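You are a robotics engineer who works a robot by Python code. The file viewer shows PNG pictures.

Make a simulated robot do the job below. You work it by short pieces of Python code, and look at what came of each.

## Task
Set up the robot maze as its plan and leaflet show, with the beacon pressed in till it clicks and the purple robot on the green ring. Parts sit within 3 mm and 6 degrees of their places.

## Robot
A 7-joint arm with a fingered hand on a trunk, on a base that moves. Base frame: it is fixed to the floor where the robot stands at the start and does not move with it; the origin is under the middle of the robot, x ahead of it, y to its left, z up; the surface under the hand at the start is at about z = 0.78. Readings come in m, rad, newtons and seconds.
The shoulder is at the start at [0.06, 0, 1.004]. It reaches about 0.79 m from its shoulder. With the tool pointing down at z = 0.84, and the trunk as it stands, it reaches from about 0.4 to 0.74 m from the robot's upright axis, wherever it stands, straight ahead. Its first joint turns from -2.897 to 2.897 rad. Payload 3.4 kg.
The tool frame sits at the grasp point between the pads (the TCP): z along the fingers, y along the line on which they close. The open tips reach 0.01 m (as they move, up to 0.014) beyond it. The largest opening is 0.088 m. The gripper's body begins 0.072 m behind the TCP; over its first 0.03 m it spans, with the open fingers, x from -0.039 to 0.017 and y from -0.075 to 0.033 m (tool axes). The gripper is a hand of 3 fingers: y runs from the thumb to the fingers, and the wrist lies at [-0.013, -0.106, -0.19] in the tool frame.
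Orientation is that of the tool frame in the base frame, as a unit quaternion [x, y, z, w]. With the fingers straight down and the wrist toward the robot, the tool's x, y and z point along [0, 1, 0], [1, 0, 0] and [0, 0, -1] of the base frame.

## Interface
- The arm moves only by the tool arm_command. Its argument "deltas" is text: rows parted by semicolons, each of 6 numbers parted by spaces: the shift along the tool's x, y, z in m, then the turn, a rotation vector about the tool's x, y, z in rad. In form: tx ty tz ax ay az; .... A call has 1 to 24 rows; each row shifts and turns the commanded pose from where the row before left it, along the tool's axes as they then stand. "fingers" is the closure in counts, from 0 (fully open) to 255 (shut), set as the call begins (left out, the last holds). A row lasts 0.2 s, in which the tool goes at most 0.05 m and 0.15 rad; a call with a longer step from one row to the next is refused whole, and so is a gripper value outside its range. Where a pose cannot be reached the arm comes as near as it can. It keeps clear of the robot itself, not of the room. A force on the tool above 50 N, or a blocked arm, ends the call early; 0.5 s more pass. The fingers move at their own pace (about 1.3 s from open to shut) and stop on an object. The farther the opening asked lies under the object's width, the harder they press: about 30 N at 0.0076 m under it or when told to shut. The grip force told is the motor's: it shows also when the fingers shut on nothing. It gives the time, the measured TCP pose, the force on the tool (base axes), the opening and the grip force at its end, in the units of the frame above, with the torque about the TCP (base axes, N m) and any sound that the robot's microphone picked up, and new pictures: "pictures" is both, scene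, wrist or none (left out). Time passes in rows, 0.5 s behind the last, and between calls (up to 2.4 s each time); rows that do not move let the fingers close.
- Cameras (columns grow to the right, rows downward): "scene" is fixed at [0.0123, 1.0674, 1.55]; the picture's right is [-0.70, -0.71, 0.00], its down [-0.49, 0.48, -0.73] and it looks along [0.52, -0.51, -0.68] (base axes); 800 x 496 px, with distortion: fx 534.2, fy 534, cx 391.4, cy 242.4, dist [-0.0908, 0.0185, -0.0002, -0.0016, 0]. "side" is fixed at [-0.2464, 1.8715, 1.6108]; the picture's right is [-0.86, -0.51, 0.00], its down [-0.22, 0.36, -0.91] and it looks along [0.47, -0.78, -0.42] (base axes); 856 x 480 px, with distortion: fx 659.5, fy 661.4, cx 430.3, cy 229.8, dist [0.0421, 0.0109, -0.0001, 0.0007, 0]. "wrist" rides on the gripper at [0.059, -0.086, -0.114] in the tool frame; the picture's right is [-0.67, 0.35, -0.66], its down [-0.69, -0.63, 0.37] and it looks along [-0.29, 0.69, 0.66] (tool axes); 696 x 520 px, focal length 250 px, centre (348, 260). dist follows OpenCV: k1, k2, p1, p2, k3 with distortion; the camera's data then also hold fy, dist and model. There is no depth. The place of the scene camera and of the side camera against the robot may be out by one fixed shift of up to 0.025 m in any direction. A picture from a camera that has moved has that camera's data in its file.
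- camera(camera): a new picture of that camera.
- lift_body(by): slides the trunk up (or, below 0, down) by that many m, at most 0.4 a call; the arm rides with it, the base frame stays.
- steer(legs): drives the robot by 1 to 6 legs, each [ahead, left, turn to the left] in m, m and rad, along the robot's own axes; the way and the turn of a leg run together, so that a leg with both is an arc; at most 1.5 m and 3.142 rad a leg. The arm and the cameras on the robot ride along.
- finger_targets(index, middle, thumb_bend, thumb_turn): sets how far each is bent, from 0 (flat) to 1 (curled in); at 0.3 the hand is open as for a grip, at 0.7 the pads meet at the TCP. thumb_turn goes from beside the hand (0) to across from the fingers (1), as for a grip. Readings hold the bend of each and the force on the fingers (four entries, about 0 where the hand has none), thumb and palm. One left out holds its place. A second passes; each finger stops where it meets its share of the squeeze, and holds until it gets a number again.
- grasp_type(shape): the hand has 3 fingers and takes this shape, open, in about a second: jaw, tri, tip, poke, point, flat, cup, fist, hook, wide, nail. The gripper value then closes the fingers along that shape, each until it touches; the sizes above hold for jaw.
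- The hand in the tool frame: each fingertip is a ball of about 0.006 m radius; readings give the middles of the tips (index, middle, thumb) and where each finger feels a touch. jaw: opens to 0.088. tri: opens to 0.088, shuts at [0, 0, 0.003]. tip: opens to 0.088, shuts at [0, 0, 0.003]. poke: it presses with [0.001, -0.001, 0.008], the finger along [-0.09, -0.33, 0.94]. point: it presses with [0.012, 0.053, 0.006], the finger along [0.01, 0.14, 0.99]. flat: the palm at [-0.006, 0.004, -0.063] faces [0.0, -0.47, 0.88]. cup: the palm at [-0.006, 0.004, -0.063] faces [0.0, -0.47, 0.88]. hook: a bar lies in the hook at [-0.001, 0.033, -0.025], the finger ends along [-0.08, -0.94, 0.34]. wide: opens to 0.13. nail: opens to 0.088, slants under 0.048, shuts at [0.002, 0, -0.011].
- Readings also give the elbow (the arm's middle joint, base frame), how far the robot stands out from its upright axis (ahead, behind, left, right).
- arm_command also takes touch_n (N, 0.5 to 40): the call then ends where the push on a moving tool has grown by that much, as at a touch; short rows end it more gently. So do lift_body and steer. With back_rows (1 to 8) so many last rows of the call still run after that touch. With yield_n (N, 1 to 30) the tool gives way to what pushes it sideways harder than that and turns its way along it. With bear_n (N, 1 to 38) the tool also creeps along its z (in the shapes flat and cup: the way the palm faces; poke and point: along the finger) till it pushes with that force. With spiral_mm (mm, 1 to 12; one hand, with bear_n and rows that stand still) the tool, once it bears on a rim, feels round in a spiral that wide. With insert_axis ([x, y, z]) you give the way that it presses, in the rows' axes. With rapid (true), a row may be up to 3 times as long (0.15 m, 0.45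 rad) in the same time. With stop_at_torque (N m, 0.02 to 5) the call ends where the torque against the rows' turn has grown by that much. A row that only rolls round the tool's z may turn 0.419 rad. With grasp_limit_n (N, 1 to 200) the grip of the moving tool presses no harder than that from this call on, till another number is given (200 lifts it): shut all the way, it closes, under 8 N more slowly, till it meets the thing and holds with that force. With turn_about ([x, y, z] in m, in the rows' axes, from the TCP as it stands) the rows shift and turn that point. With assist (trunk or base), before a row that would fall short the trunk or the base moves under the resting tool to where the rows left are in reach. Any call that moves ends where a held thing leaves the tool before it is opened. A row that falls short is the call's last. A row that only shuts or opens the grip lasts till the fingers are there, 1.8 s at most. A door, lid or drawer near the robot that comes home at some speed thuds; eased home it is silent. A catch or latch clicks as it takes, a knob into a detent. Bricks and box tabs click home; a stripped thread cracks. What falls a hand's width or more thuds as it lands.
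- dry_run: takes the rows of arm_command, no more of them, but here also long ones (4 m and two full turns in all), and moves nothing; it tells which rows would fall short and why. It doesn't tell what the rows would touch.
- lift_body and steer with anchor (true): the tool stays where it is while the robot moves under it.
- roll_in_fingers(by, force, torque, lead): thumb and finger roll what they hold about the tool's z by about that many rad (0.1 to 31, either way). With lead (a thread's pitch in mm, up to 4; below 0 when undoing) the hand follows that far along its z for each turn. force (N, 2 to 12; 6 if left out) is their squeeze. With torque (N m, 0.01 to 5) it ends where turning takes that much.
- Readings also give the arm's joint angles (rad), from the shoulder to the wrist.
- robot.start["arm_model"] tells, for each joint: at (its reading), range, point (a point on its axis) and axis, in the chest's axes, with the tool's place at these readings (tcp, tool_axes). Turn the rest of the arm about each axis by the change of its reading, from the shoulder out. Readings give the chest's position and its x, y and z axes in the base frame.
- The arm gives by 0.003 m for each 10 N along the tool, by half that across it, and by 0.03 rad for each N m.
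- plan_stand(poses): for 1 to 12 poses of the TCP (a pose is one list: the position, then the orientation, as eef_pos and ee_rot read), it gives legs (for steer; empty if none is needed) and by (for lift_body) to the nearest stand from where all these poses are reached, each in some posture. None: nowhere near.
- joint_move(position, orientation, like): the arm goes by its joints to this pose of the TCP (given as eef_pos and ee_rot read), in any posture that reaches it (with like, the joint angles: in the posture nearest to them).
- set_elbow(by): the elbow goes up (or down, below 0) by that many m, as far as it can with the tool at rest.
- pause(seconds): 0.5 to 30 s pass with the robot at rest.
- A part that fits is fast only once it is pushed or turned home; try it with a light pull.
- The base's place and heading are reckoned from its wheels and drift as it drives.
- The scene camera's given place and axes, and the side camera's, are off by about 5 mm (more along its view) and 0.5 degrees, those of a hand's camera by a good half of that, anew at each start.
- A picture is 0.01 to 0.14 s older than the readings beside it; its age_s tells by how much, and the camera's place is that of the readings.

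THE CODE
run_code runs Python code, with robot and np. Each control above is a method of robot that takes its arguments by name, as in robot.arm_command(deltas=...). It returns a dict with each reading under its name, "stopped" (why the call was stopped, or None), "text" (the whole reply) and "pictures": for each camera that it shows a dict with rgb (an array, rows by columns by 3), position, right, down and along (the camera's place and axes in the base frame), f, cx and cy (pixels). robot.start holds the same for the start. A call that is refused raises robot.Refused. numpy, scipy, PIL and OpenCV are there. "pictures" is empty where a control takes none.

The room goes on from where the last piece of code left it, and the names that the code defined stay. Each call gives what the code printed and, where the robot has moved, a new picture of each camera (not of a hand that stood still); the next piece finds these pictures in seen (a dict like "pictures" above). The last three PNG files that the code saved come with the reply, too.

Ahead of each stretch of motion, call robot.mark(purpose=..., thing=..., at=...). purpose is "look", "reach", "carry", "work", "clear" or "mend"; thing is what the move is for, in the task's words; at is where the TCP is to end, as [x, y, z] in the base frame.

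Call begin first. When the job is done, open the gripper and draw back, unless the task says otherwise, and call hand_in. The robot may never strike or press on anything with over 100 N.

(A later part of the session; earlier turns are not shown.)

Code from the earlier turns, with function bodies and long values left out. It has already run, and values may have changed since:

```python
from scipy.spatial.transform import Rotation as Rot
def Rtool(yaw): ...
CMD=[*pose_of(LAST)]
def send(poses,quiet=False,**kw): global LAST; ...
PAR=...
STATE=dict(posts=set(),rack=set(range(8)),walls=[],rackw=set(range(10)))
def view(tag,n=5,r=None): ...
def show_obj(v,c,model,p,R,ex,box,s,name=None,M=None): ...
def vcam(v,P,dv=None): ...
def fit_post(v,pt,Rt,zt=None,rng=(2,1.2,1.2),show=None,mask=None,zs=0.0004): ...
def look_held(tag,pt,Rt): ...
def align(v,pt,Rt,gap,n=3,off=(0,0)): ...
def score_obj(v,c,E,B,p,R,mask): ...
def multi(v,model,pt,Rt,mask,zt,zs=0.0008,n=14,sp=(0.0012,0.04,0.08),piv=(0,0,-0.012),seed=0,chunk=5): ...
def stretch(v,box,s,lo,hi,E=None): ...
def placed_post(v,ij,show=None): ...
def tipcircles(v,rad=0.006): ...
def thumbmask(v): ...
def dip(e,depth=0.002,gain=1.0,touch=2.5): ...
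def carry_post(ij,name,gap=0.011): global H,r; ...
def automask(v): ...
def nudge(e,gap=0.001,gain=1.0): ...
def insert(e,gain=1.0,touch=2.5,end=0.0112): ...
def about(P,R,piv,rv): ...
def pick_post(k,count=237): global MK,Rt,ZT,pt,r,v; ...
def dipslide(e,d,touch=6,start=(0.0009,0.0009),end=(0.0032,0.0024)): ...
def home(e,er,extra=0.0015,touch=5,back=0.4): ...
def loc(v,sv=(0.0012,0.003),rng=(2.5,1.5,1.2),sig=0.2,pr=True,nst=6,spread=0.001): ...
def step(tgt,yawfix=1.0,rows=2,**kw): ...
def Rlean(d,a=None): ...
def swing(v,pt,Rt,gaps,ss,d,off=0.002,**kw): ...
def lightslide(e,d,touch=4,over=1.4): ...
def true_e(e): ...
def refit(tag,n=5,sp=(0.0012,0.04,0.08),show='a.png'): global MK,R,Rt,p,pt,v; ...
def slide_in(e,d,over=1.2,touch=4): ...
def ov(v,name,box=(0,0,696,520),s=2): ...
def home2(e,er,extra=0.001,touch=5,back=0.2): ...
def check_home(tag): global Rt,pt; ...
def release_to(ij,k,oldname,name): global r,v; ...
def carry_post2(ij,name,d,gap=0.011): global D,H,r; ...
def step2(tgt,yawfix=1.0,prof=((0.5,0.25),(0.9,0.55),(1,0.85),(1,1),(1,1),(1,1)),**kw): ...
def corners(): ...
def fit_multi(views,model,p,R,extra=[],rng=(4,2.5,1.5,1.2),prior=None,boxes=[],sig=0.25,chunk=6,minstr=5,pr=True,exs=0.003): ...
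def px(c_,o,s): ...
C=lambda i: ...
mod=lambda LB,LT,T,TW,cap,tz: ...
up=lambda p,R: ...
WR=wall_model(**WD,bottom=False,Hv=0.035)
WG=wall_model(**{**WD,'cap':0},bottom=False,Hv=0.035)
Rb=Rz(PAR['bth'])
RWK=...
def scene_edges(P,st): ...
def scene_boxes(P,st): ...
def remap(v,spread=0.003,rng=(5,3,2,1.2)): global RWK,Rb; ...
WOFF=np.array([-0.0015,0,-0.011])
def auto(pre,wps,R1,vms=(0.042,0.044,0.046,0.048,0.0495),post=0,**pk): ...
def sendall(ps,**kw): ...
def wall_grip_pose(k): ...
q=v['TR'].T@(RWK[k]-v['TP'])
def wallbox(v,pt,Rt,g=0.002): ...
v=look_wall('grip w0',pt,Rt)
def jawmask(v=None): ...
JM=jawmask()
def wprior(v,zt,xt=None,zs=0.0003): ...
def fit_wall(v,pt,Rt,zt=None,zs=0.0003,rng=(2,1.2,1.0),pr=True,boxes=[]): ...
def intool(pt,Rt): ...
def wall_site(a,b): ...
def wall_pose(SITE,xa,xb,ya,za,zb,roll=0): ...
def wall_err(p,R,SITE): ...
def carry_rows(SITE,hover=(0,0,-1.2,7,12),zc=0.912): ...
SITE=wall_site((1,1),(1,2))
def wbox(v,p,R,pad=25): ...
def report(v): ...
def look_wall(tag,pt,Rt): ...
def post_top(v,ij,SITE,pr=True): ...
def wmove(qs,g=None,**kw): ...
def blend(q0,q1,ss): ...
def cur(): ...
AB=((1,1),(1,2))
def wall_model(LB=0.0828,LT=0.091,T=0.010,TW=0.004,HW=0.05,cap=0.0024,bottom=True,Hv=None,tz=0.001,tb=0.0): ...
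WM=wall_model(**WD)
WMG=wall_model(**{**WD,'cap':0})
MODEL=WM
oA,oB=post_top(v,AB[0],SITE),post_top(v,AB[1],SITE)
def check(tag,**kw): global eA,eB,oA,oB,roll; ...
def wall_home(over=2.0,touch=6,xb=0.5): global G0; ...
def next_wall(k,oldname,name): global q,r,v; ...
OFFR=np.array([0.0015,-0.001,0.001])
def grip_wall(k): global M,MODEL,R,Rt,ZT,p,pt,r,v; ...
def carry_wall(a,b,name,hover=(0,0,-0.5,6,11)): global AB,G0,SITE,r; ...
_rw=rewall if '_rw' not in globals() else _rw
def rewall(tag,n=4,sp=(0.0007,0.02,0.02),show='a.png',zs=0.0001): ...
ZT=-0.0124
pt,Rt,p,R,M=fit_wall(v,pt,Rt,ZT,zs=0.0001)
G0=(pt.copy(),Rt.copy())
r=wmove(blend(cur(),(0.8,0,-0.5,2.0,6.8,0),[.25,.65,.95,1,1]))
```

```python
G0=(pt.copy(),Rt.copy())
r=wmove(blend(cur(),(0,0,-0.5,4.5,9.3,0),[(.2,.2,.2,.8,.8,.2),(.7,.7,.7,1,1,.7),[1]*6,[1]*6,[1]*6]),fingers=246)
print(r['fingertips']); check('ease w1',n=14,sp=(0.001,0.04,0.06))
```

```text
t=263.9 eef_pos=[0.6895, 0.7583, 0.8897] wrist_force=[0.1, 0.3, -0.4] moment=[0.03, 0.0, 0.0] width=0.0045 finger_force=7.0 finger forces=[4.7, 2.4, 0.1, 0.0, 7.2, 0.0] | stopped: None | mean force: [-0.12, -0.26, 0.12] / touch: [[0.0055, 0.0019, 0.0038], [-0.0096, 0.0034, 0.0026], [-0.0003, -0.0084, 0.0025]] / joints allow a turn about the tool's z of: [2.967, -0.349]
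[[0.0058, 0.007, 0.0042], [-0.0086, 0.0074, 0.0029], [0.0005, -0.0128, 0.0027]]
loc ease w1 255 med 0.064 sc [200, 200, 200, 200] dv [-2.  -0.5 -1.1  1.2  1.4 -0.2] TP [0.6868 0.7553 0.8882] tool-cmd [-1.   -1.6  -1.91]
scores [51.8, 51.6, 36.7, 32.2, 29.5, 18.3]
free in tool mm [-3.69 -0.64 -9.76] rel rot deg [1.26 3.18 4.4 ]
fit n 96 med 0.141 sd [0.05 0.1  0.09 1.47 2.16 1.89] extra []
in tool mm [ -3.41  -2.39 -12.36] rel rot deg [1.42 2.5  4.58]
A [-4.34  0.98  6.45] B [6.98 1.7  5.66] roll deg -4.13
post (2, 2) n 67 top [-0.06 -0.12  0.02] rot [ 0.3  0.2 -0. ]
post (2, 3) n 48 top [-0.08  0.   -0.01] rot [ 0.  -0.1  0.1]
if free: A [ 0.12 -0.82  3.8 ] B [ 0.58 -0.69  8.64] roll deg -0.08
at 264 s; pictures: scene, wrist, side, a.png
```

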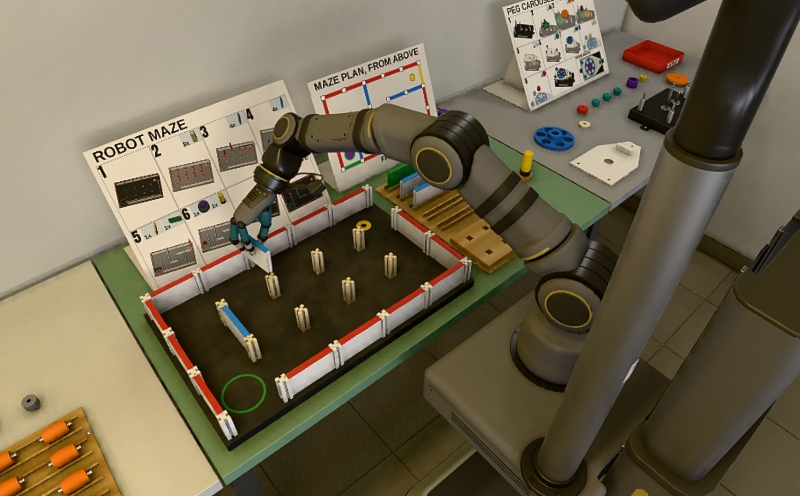

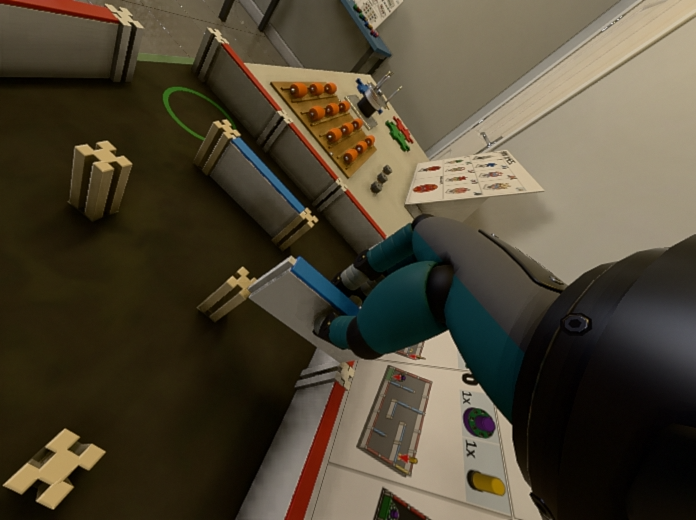

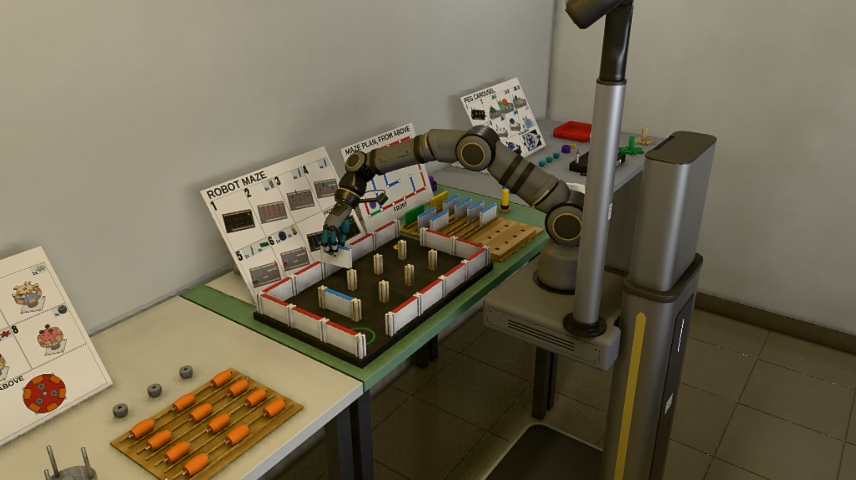

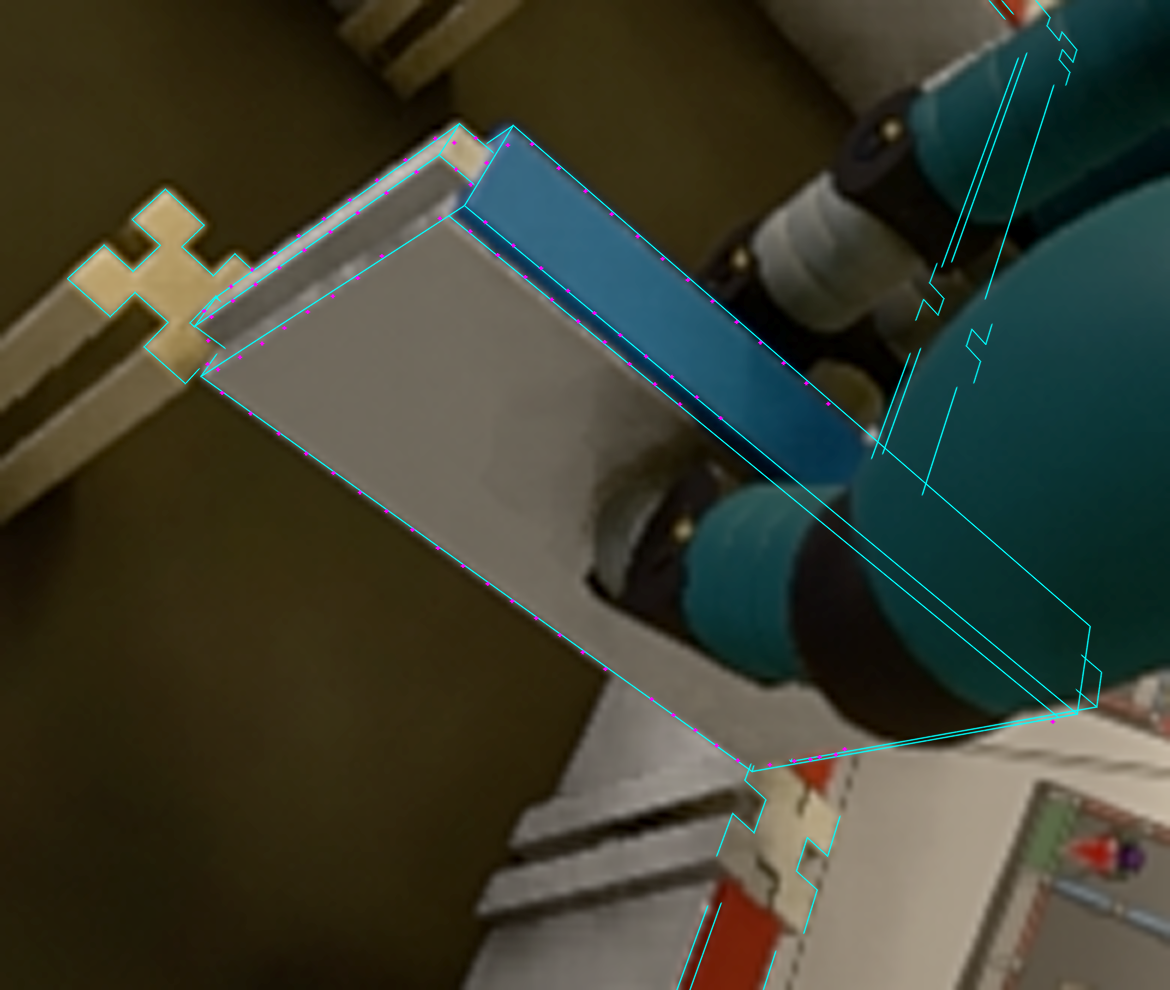

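```python
def pinch_off(v,pt,Rt):
    ft=np.array(v['r']['fingertips']); w=(ft[2,0]-ft[1,0])/(ft[0,0]-ft[1,0]); m=(ft[0]*w+ft[1]*(1-w)+ft[2])/2
    return (Rt.T@(m-pt))[0]*1e3
ZT=-0.0119; pt,Rt,p,R,M=fit_wall(v,pt,Rt,ZT,zs=0.0001); eA,eB,roll=wall_err(p,R,SITE); G0=(pt.copy(),Rt.copy()); print('pinch',pinch_off(v,pt,Rt))
r=wmove(blend(cur(),(0.0,0,-0.3,2.0,6.8,0),[.3,.75,1,1,1]))
print(r['fingertips']); check('near w1b',n=8,sp=(0.001,0.03,0.04)); print('pinch',pinch_off(v,pt,Rt))
```

```text
fit n 93 med 0.137 sd [0.05 0.1  0.09 1.49 2.19 1.93] extra []
A [-4.04  0.92  5.97] B [7.26 1.64 5.2 ] roll deg -4.00
pinch 0.2196335550484789
t=265.6 eef_pos=[0.6887, 0.7606, 0.8875] wrist_force=[-0.4, 0.1, 0.4] moment=[0.02, 0.05, 0.0] width=0.0045 finger_force=4.8 finger forces=[2.6, 0.9, 0.0, 0.1, 3.4, 0.0] | stopped: None | mean force: [0.03, -0.04, 0.07] / touch: [[0.0063, 0.002, 0.0039], [-0.0097, 0.0019, 0.0038], [0.0004, -0.008, 0.0032]] / joints allow a turn about the tool's z of: [2.793, -0.524]
[[0.0058, 0.007, 0.0042], [-0.0095, 0.0072, 0.0037], [0.0008, -0.0126, 0.0028]]
loc near w1b 215 med 0.058 sc [172, 172, 172, 172] dv [-1.8  0.  -0.8  0.9 -0.3  1. ] TP [0.6854 0.7583 0.8868] tool-cmd [-1.78 -0.03 -1.75]
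scores [60.2, 60.2, 60.2, 60.2, 60.2, 54.9]
free in tool mm [ -3.34  -2.7  -10.98] rel rot deg [1.87 0.3  1.52]
fit n 103 med 0.087 sd [0.05 0.08 0.09 1.36 1.96 1.45] extra []
in tool mm [ -3.27  -3.31 -11.84] rel rot deg [2.05 0.06 1.65]
A [4.78 1.28 2.61] B [0.11 1.48 6.41] roll deg -2.60
post (2, 2) n 68 top [-0.11 -0.03 -0.04] rot [-0.  0.  0.]
post (2, 3) n 34 top [-0.1  -0.08  0.  ] rot [-0.1 -0.1 -0. ]
if free: A [1.56 0.58 2.12] B [1.39 0.71 7.01] roll deg 0.04
pinch 0.6735198560404853
at 266 s; pictures: scene, wrist, side, a.png
```

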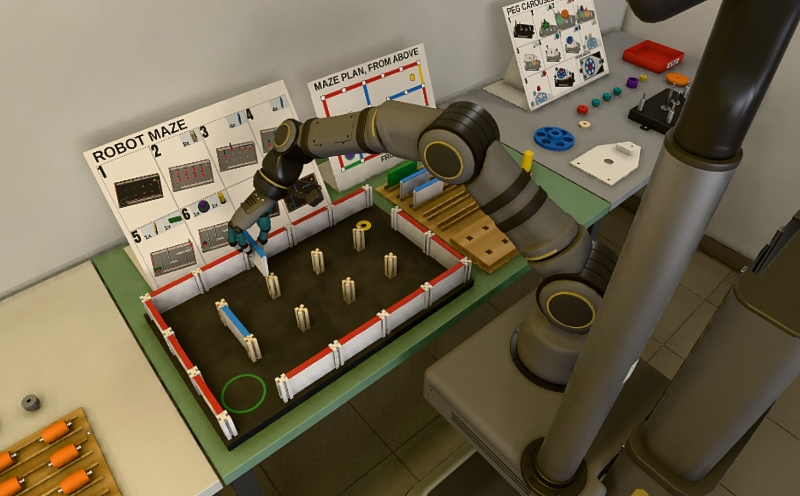

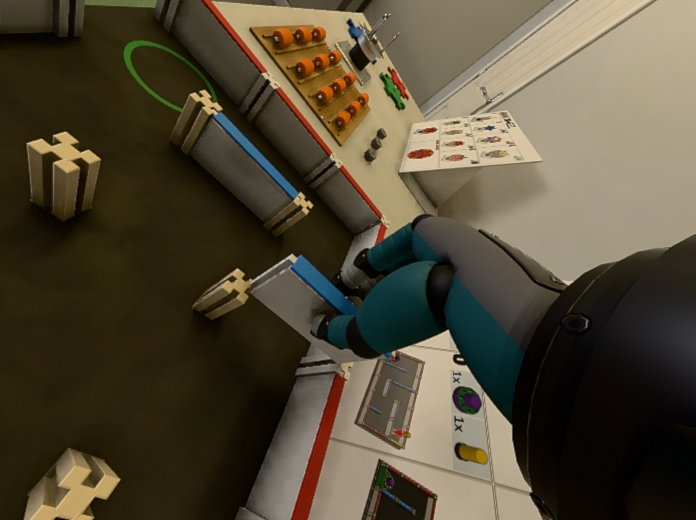

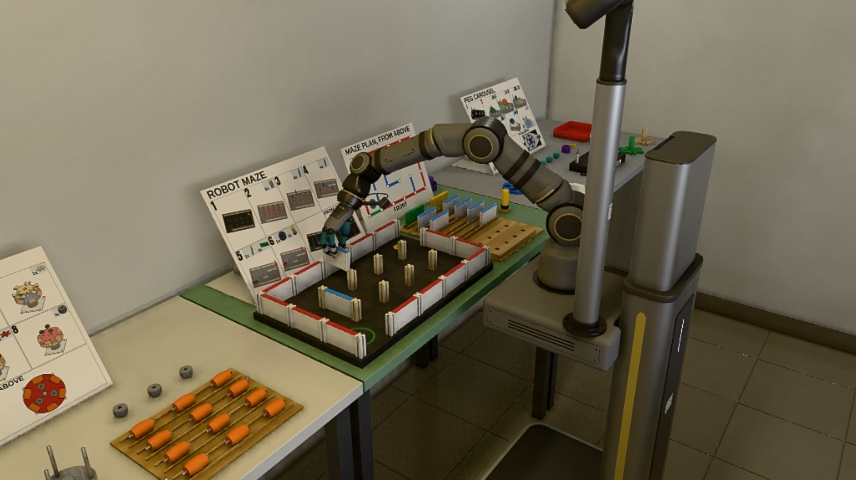

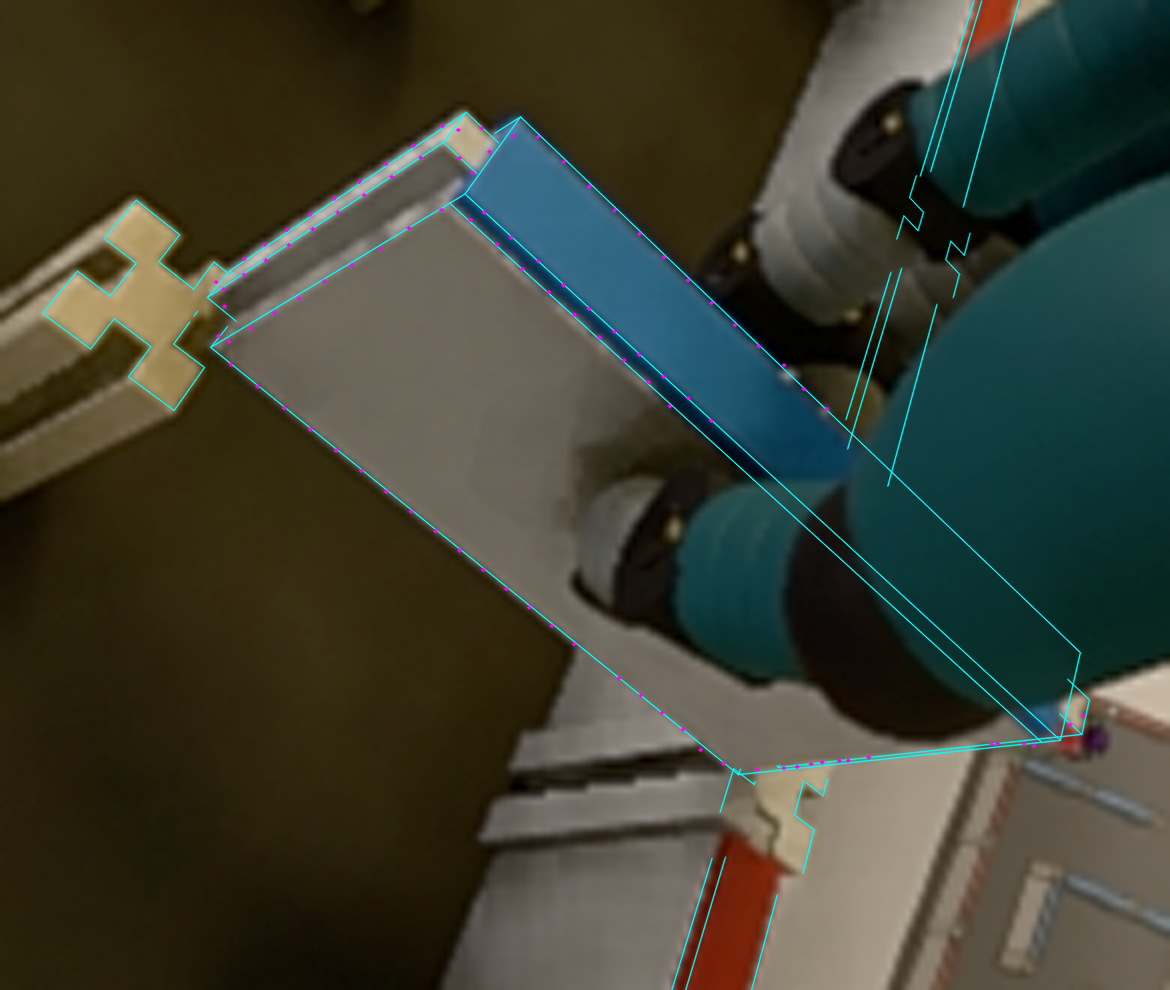

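```python
G0=(pt.copy(),Rt.copy())
r=wmove(blend(cur(),(1.5,0.3,-0.3,1.0,5.8,0),[.5,1,1,1,1]))
print(r['fingertips']); check('near w1c',n=6,sp=(0.001,0.02,0.03)); print('pinch',pinch_off(v,pt,Rt))
```

```text
t=266.9 eef_pos=[0.6897, 0.7614, 0.885] wrist_force=[-0.1, 0.3, -0.1] moment=[-0.01, -0.02, 0.02] width=0.0044 finger_force=6.0 finger forces=[4.2, 1.7, 0.1, 0.0, 6.0, 0.0] | stopped: None | mean force: [0.32, -0.24, -0.1] / touch: [[0.006, 0.0024, 0.0045], [-0.0079, 0.0027, 0.0028], [0.0008, -0.0072, 0.0034]] / joints allow a turn about the tool's z of: [2.793, -0.524]
[[0.0058, 0.007, 0.0042], [-0.0089, 0.0068, 0.0028], [0.0011, -0.0114, 0.002]]
loc near w1c 227 med 0.055 sc [170, 170, 170, 170] dv [-0.5 -0.3 -1.5  1.1 -0.4  0.8] TP [0.687  0.759  0.8855] tool-cmd [-1.38  0.76 -1.81]
scores [59.8, 59.8, 59.6, 49.7, 49.3, 47.6]
free in tool mm [ -3.22  -1.28 -10.44] rel rot deg [1.46 2.87 1.14]
fit n 106 med 0.112 sd [0.05 0.08 0.09 1.44 1.94 1.32] extra []
in tool mm [ -3.07  -2.11 -11.8 ] rel rot deg [1.74 2.56 1.57]
A [ 1.35 -0.7   0.74] B [ 0.16 -0.54  5.95] roll deg 2.66
post (2, 2) n 61 top [-0.12 -0.01 -0.03] rot [-0.  -0.   0.1]
post (2, 3) n 30 top [-0.06 -0.07  0.02] rot [-0.1 -0.2  0.1]
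if free: A [ 2.15 -0.63  0.96] B [ 1.15 -0.5   5.74] roll deg 0.16
pinch 0.649511187001248
at 267 s; pictures: scene, wrist, side, a.png
```

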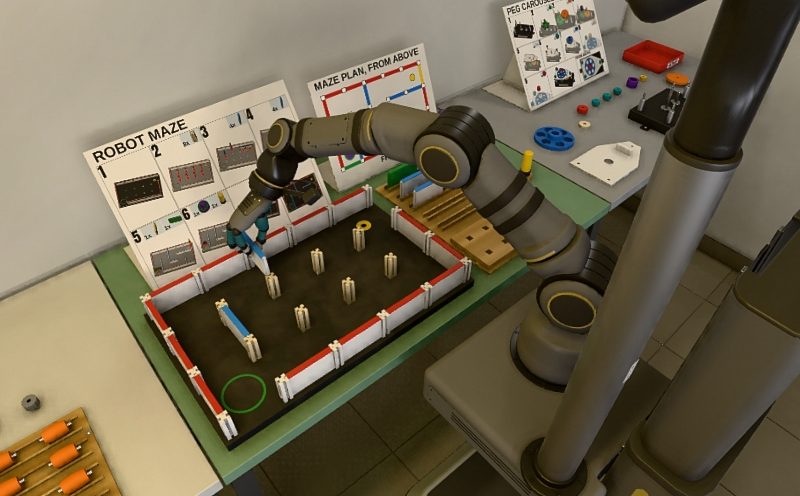

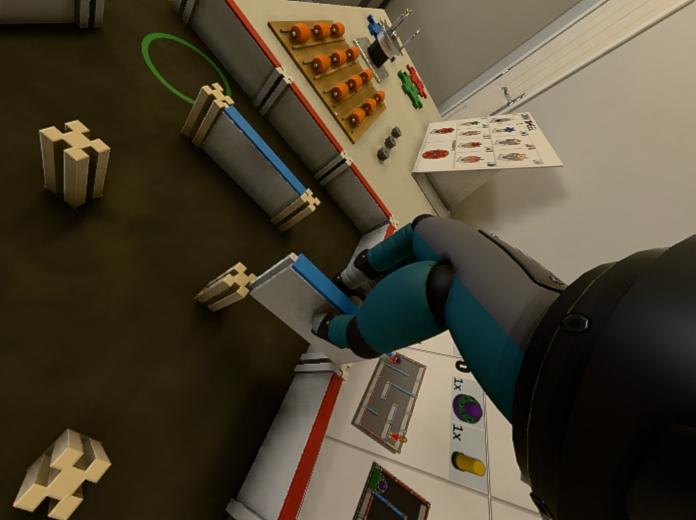

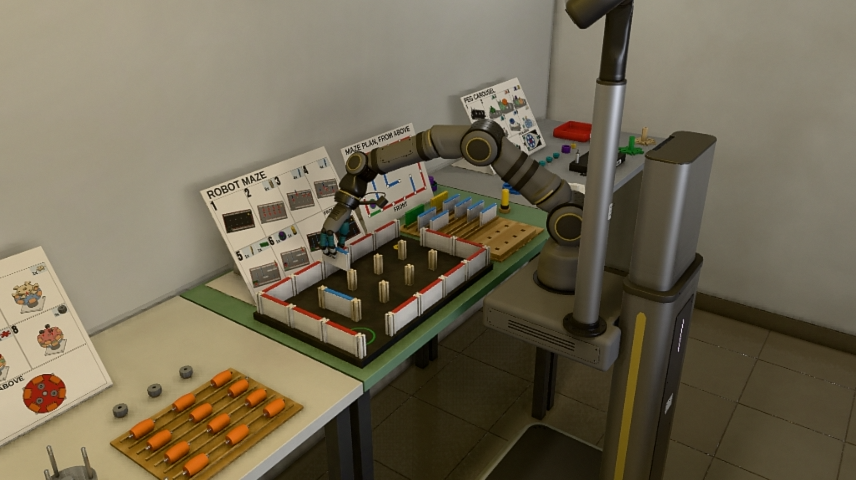

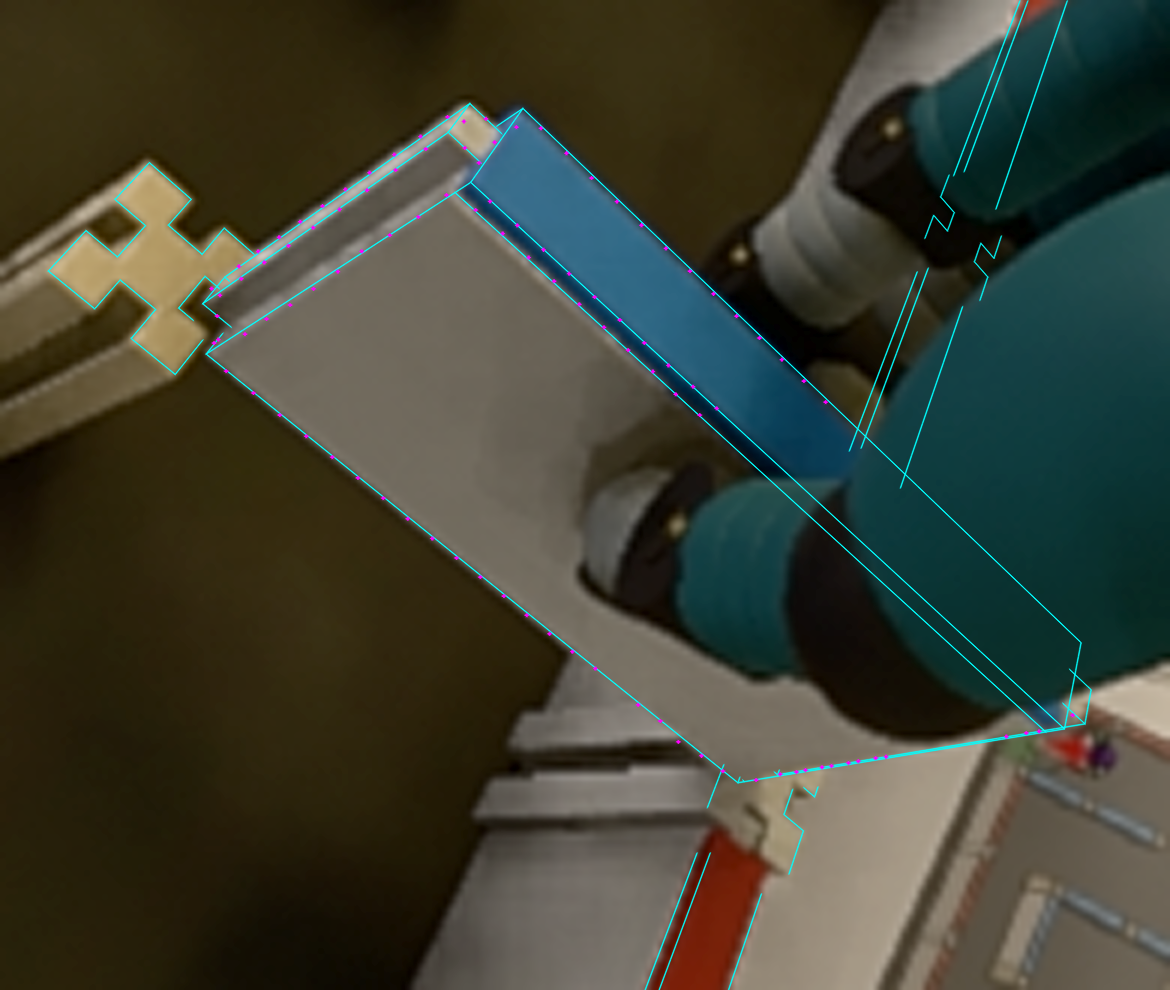

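```python
def sweepA(sgn=None,over=1.7,amp=3.2,xb_end=-1.3,ya=-0.2,dz=None,rl=None):
    global G0
    G0=(pt.copy(),Rt.copy()); x0=eA[0]-oA[0]; s=-np.sign(x0) if sgn is None else sgn
    xs=oA[0]-s*max(1.0,min(abs(x0),2.0)); dz=dz or 5.0; db=np.clip(eB[0]-eA[0],-3,3); rl=roll*0.6 if rl is None else rl
    qs=[(xs,xs+db,ya-0.3,-0.6,-0.6+dz,roll),(xs+s*0.2,xs+s*0.2+db,ya-0.3,-over,-over+dz,roll)]
    n=int(np.ceil((abs(xs-oA[0])+amp)/1.25))
    for i in range(1,n+1):
        x=xs+(oA[0]+s*amp-xs)*i/n; qs.append((x,x+db*(1-0.5*i/n),ya-0.3,-over,-over+dz,roll))
    qs+=[(oA[0]+s*amp*0.5,(qs[-1][1]+xb_end)/2,ya,-over-1.0,-over-1.0+dz,(roll+rl)/2),(oA[0],xb_end,ya,-3.6,-3.6+dz,rl)]
    return wmove(qs+[qs[-1]]*2,touch_n=5)
r=sweepA()
print(r['fingertips']); check('A in w1',n=6,sp=(0.001,0.02,0.03)); print('pinch',pinch_off(v,pt,Rt))
```

```text
t=269.1 eef_pos=[0.6882, 0.7581, 0.8805] wrist_force=[0.0, 0.2, 0.2] moment=[0.01, -0.02, -0.01] width=0.0044 finger_force=5.4 finger forces=[4.2, 1.7, 0.0, 0.0, 6.0, 0.0] | stopped: None | mean force: [0.11, 0.58, 0.4] / touch: [[0.0063, 0.0013, 0.0039], [-0.0079, 0.0029, 0.0035], [0.0008, -0.0076, 0.0031]] / joints allow a turn about the tool's z of: [2.793, -0.524]
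[[0.0058, 0.007, 0.0042], [-0.0089, 0.0068, 0.0028], [0.0011, -0.0114, 0.002]]
loc A in w1 226 med 0.054 sc [175, 175, 175, 175] dv [-0.8 -1.3 -1.1 -1.2  0.1 -0. ] TP [0.6853 0.7564 0.8813] tool-cmd [-2.49  0.27 -1.56]
scores [59.5, 59.5, 59.5, 53.5, 53.3, 48.2]
free in tool mm [ -3.19  -1.05 -10.12] rel rot deg [1.18 2.99 1.  ]
fit n 101 med 0.114 sd [0.06 0.08 0.09 1.51 2.1  1.42] extra []
in tool mm [ -3.01  -2.08 -11.8 ] rel rot deg [1.51 2.62 1.52]
A [-0.73  0.78 -3.47] B [-2.05  0.94  1.79] roll deg 1.84
post (2, 2) n 65 top [-0.3   0.57 -0.04] rot [-0.6 -0.1 -0.4]
post (2, 3) n 27 top [-0.09 -0.14  0.  ] rot [ 0.  -0.1 -0.1]
if free: A [-0.76  0.92 -3.29] B [-1.99  1.06  1.6 ] roll deg 1.78
pinch 0.6220593998803235
at 269 s; pictures: scene, wrist, side, a.png
```

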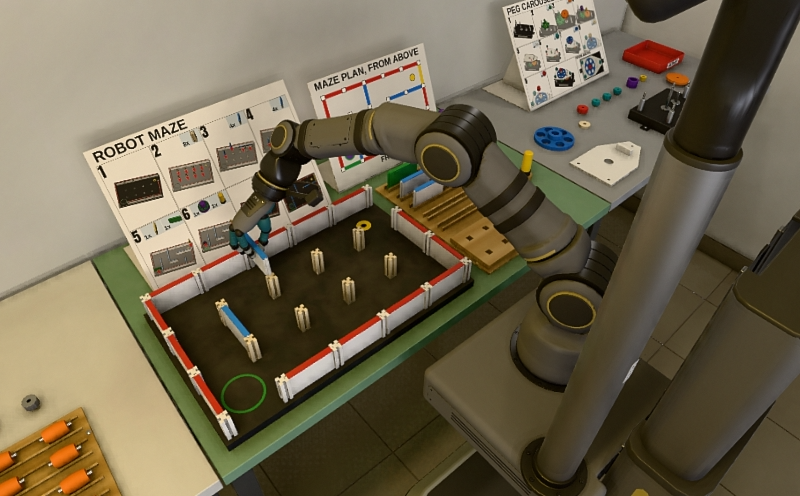

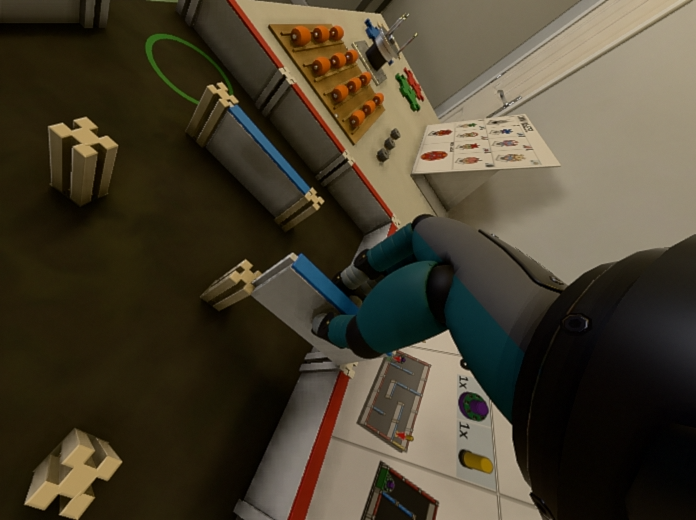

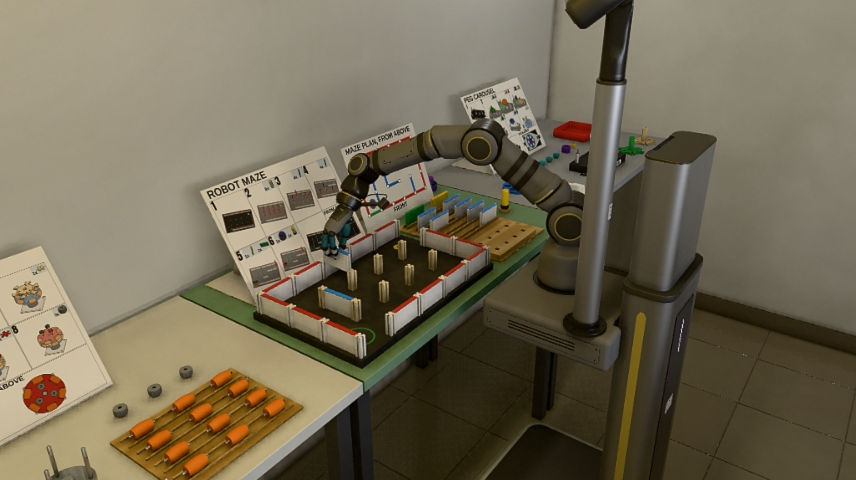

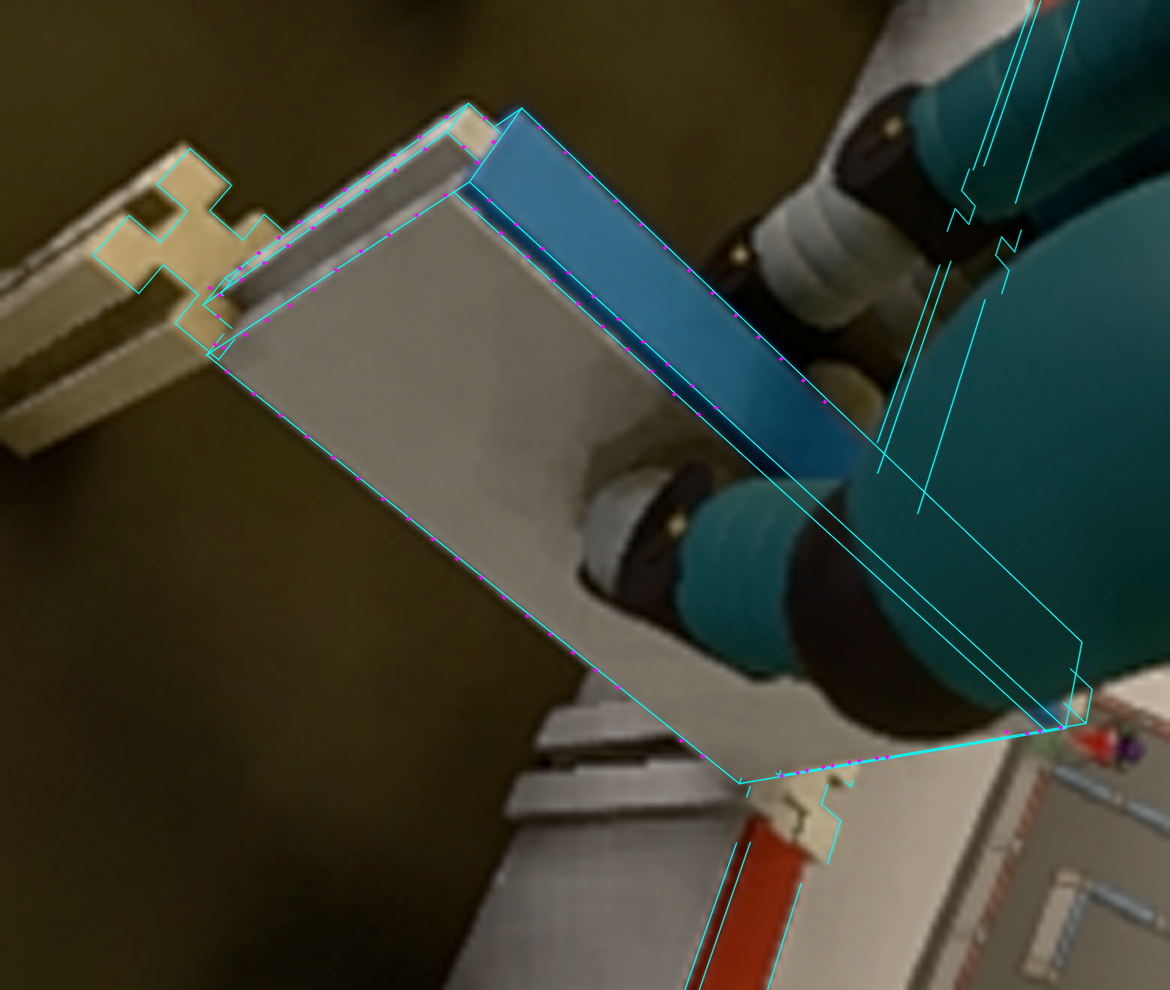

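```python
def sweepB(sgn=None,over=1.8,amp=3.0,ya=0.3,zend=-5.0):
    global G0
    G0=(pt.copy(),Rt.copy()); x0=eB[0]-oB[0]; s=-np.sign(x0) if sgn is None else sgn
    xs=oB[0]-s*max(1.2,min(abs(x0),2.0)); dz=min(eB[2]-eA[2],5.0); xa0=np.clip(eA[0],-0.6,0.6)
    qs=[(xa0,xs,ya,-0.5-dz,-0.5,roll*0.8),(xa0,xs+s*0.2,ya,-over-dz,-over,roll*0.7)]
    n=int(np.ceil((abs(xs-oB[0])+amp)/1.25))
    for i in range(1,n+1):
        x=xs+(oB[0]+s*amp-xs)*i/n; qs.append((xa0+(s*1.2-xa0)*i/n,x,ya,-over-dz,-over,roll*0.6))
    qs+=[(s*0.6,oB[0]+s*amp*0.5,ya,-over-1.2-dz*0.9,-over-1.2,roll*0.4),(0,oB[0]+s*0.3,ya*0.5,zend-dz*0.8,zend,roll*0.2)]
    return wmove(qs+[qs[-1]]*2,touch_n=5)
r=sweepB(amp=2.5,ya=0.5)
print(r['fingertips']); check('B in w1',n=6,sp=(0.001,0.02,0.03)); print('pinch',pinch_off(v,pt,Rt))
```

```text
t=271.3 eef_pos=[0.6895, 0.758, 0.8758] wrist_force=[0.2, -0.2, -0.8] moment=[0.01, -0.02, 0.03] width=0.0044 finger_force=5.7 finger forces=[4.3, 1.8, 0.0, 0.0, 6.0, 0.1] | stopped: None | mean force: [-0.23, -0.24, 0.36] / touch: [[0.0052, 0.0019, 0.0046], [-0.0092, 0.0029, 0.0026], [0.0004, -0.0074, 0.0031]] / joints allow a turn about the tool's z of: [2.793, -0.524]
[[0.0058, 0.007, 0.0042], [-0.0089, 0.0068, 0.0028], [0.0011, -0.0114, 0.002]]
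loc B in w1 227 med 0.053 sc [181, 181, 181, 181] dv [-1.9 -0.4 -1.6  2.1 -1.2  0.4] TP [0.6871 0.7559 0.8757] tool-cmd [-1.66 -0.64 -1.17]
scores [52.3, 52.0, 52.0, 52.0, 44.8, 44.8]
free in tool mm [ -3.25  -1.02 -10.04] rel rot deg [1.16 2.86 1.06]
fit n 100 med 0.135 sd [0.05 0.09 0.09 1.57 2.36 1.6 ] extra []
in tool mm [ -3.07  -2.16 -11.82] rel rot deg [1.67 2.43 1.65]
A [-0.59 -0.56 -8.46] B [-0.4  -0.48 -4.75] roll deg -0.08
post (2, 2) n 68 top [-0.35 -0.06 -0.05] rot [ 0.  -0.2 -0.3]
post (2, 3) n 28 top [-0.07 -0.03  0.  ] rot [-0.1 -0.   0.1]
if free: A [-0.55 -0.63 -8.6 ] B [-0.59 -0.55 -4.64] roll deg 0.10
pinch 0.6635890408480178
at 271 s; pictures: scene, wrist, side, a.png
```

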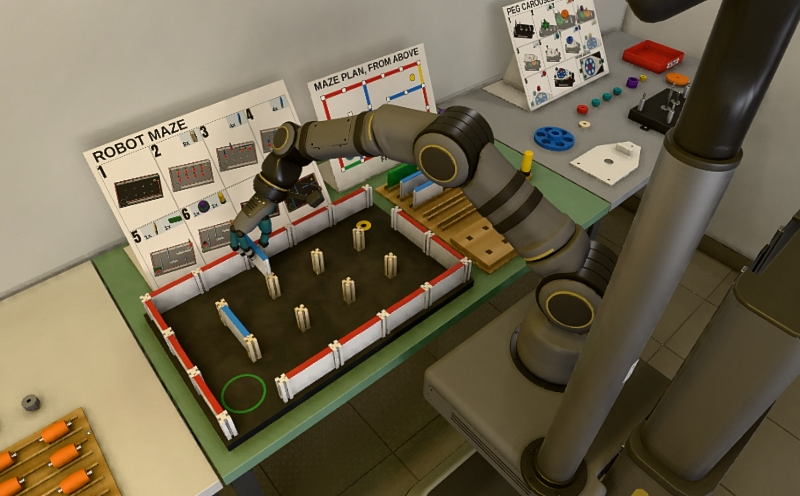

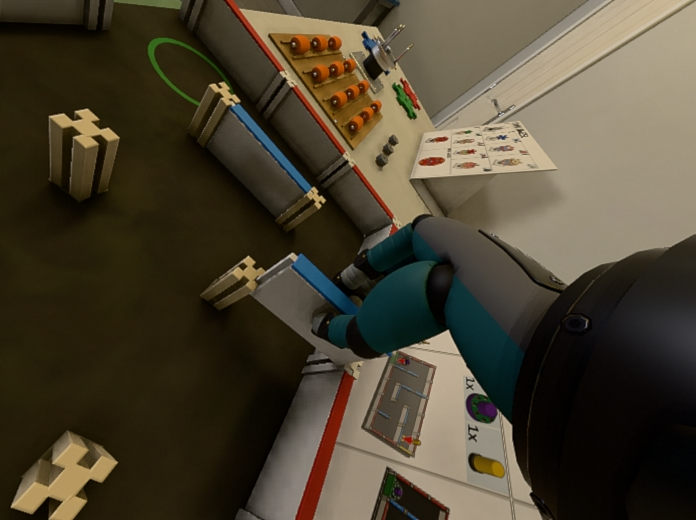

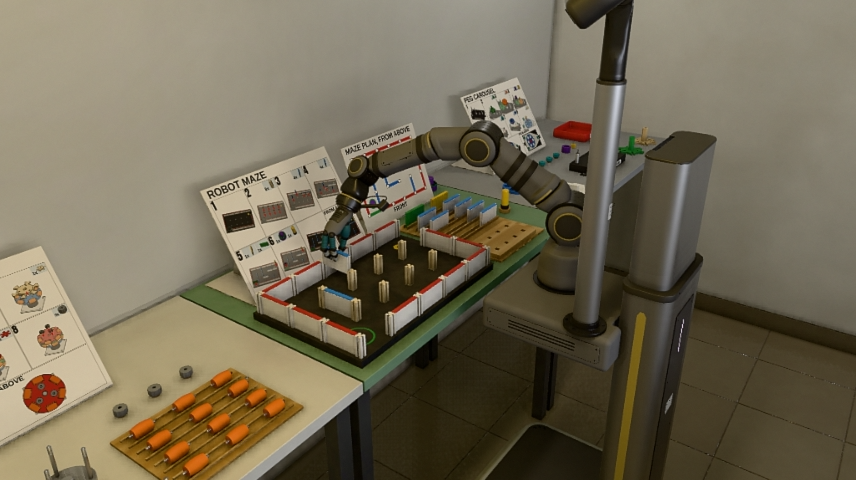

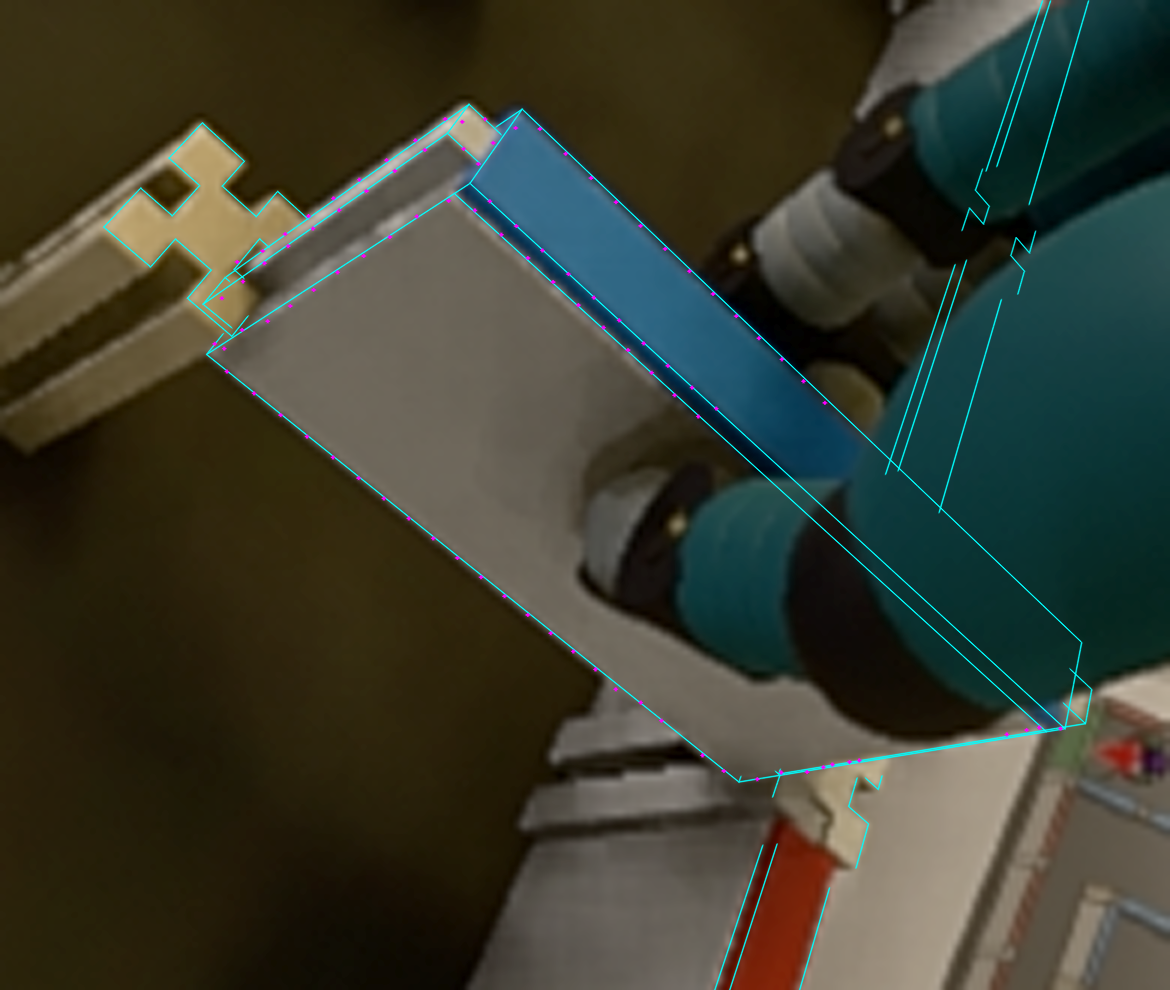

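```python
r=wall_home(over=1.5,xb=-0.2)
check('home w1',n=3)
```

```text
t=273.7 eef_pos=[0.6909, 0.7584, 0.8348] wrist_force=[-0.2, 0.0, 5.8] moment=[-0.01, 0.03, -0.03] width=0.0045 finger_force=6.1 finger forces=[4.8, 2.1, 0.1, 0.0, 7.1, 0.1] | stopped: None | mean force: [0.15, 0.02, 3.72] / touch: [[0.006, 0.0013, 0.0044], [-0.0089, 0.0024, 0.0029], [0.0008, -0.0082, 0.0028]] / joints allow a turn about the tool's z of: [2.793, -0.524]
loc home w1 222 med 0.090 sc [151, 151, 139, 130] dv [-1.  -0.2 -2.2  1.5  0.2 -2. ] TP [0.6875 0.7562 0.8338] tool-cmd [-2.34 -0.61 -0.28]
scores [47.0, 47.0, 47.0]
free in tool mm [ -3.57  -0.52 -10.32] rel rot deg [1.08 2.52 0.92]
fit n 97 med 0.137 sd [0.07 0.08 0.09 1.56 2.78 2.04] extra []
in tool mm [ -3.4   -1.58 -11.85] rel rot deg [1.25 2.1  1.2 ]
A [  0.85  -0.29 -49.06] B [  0.24  -0.28 -47.98] roll deg -0.21
post (2, 2) n 97 top [-0.09  0.08 -0.04] rot [ 0.  -0.1  0.3]
post (2, 3) n 18 top [-0.12 -0.15 -0.03] rot [ 0.2 -0.1  0.3]
if free: A [ -0.35   0.41 -48.8 ] B [ -0.24   0.41 -48.38] roll deg 0.11
at 274 s; pictures: scene, wrist, side, a.png
```

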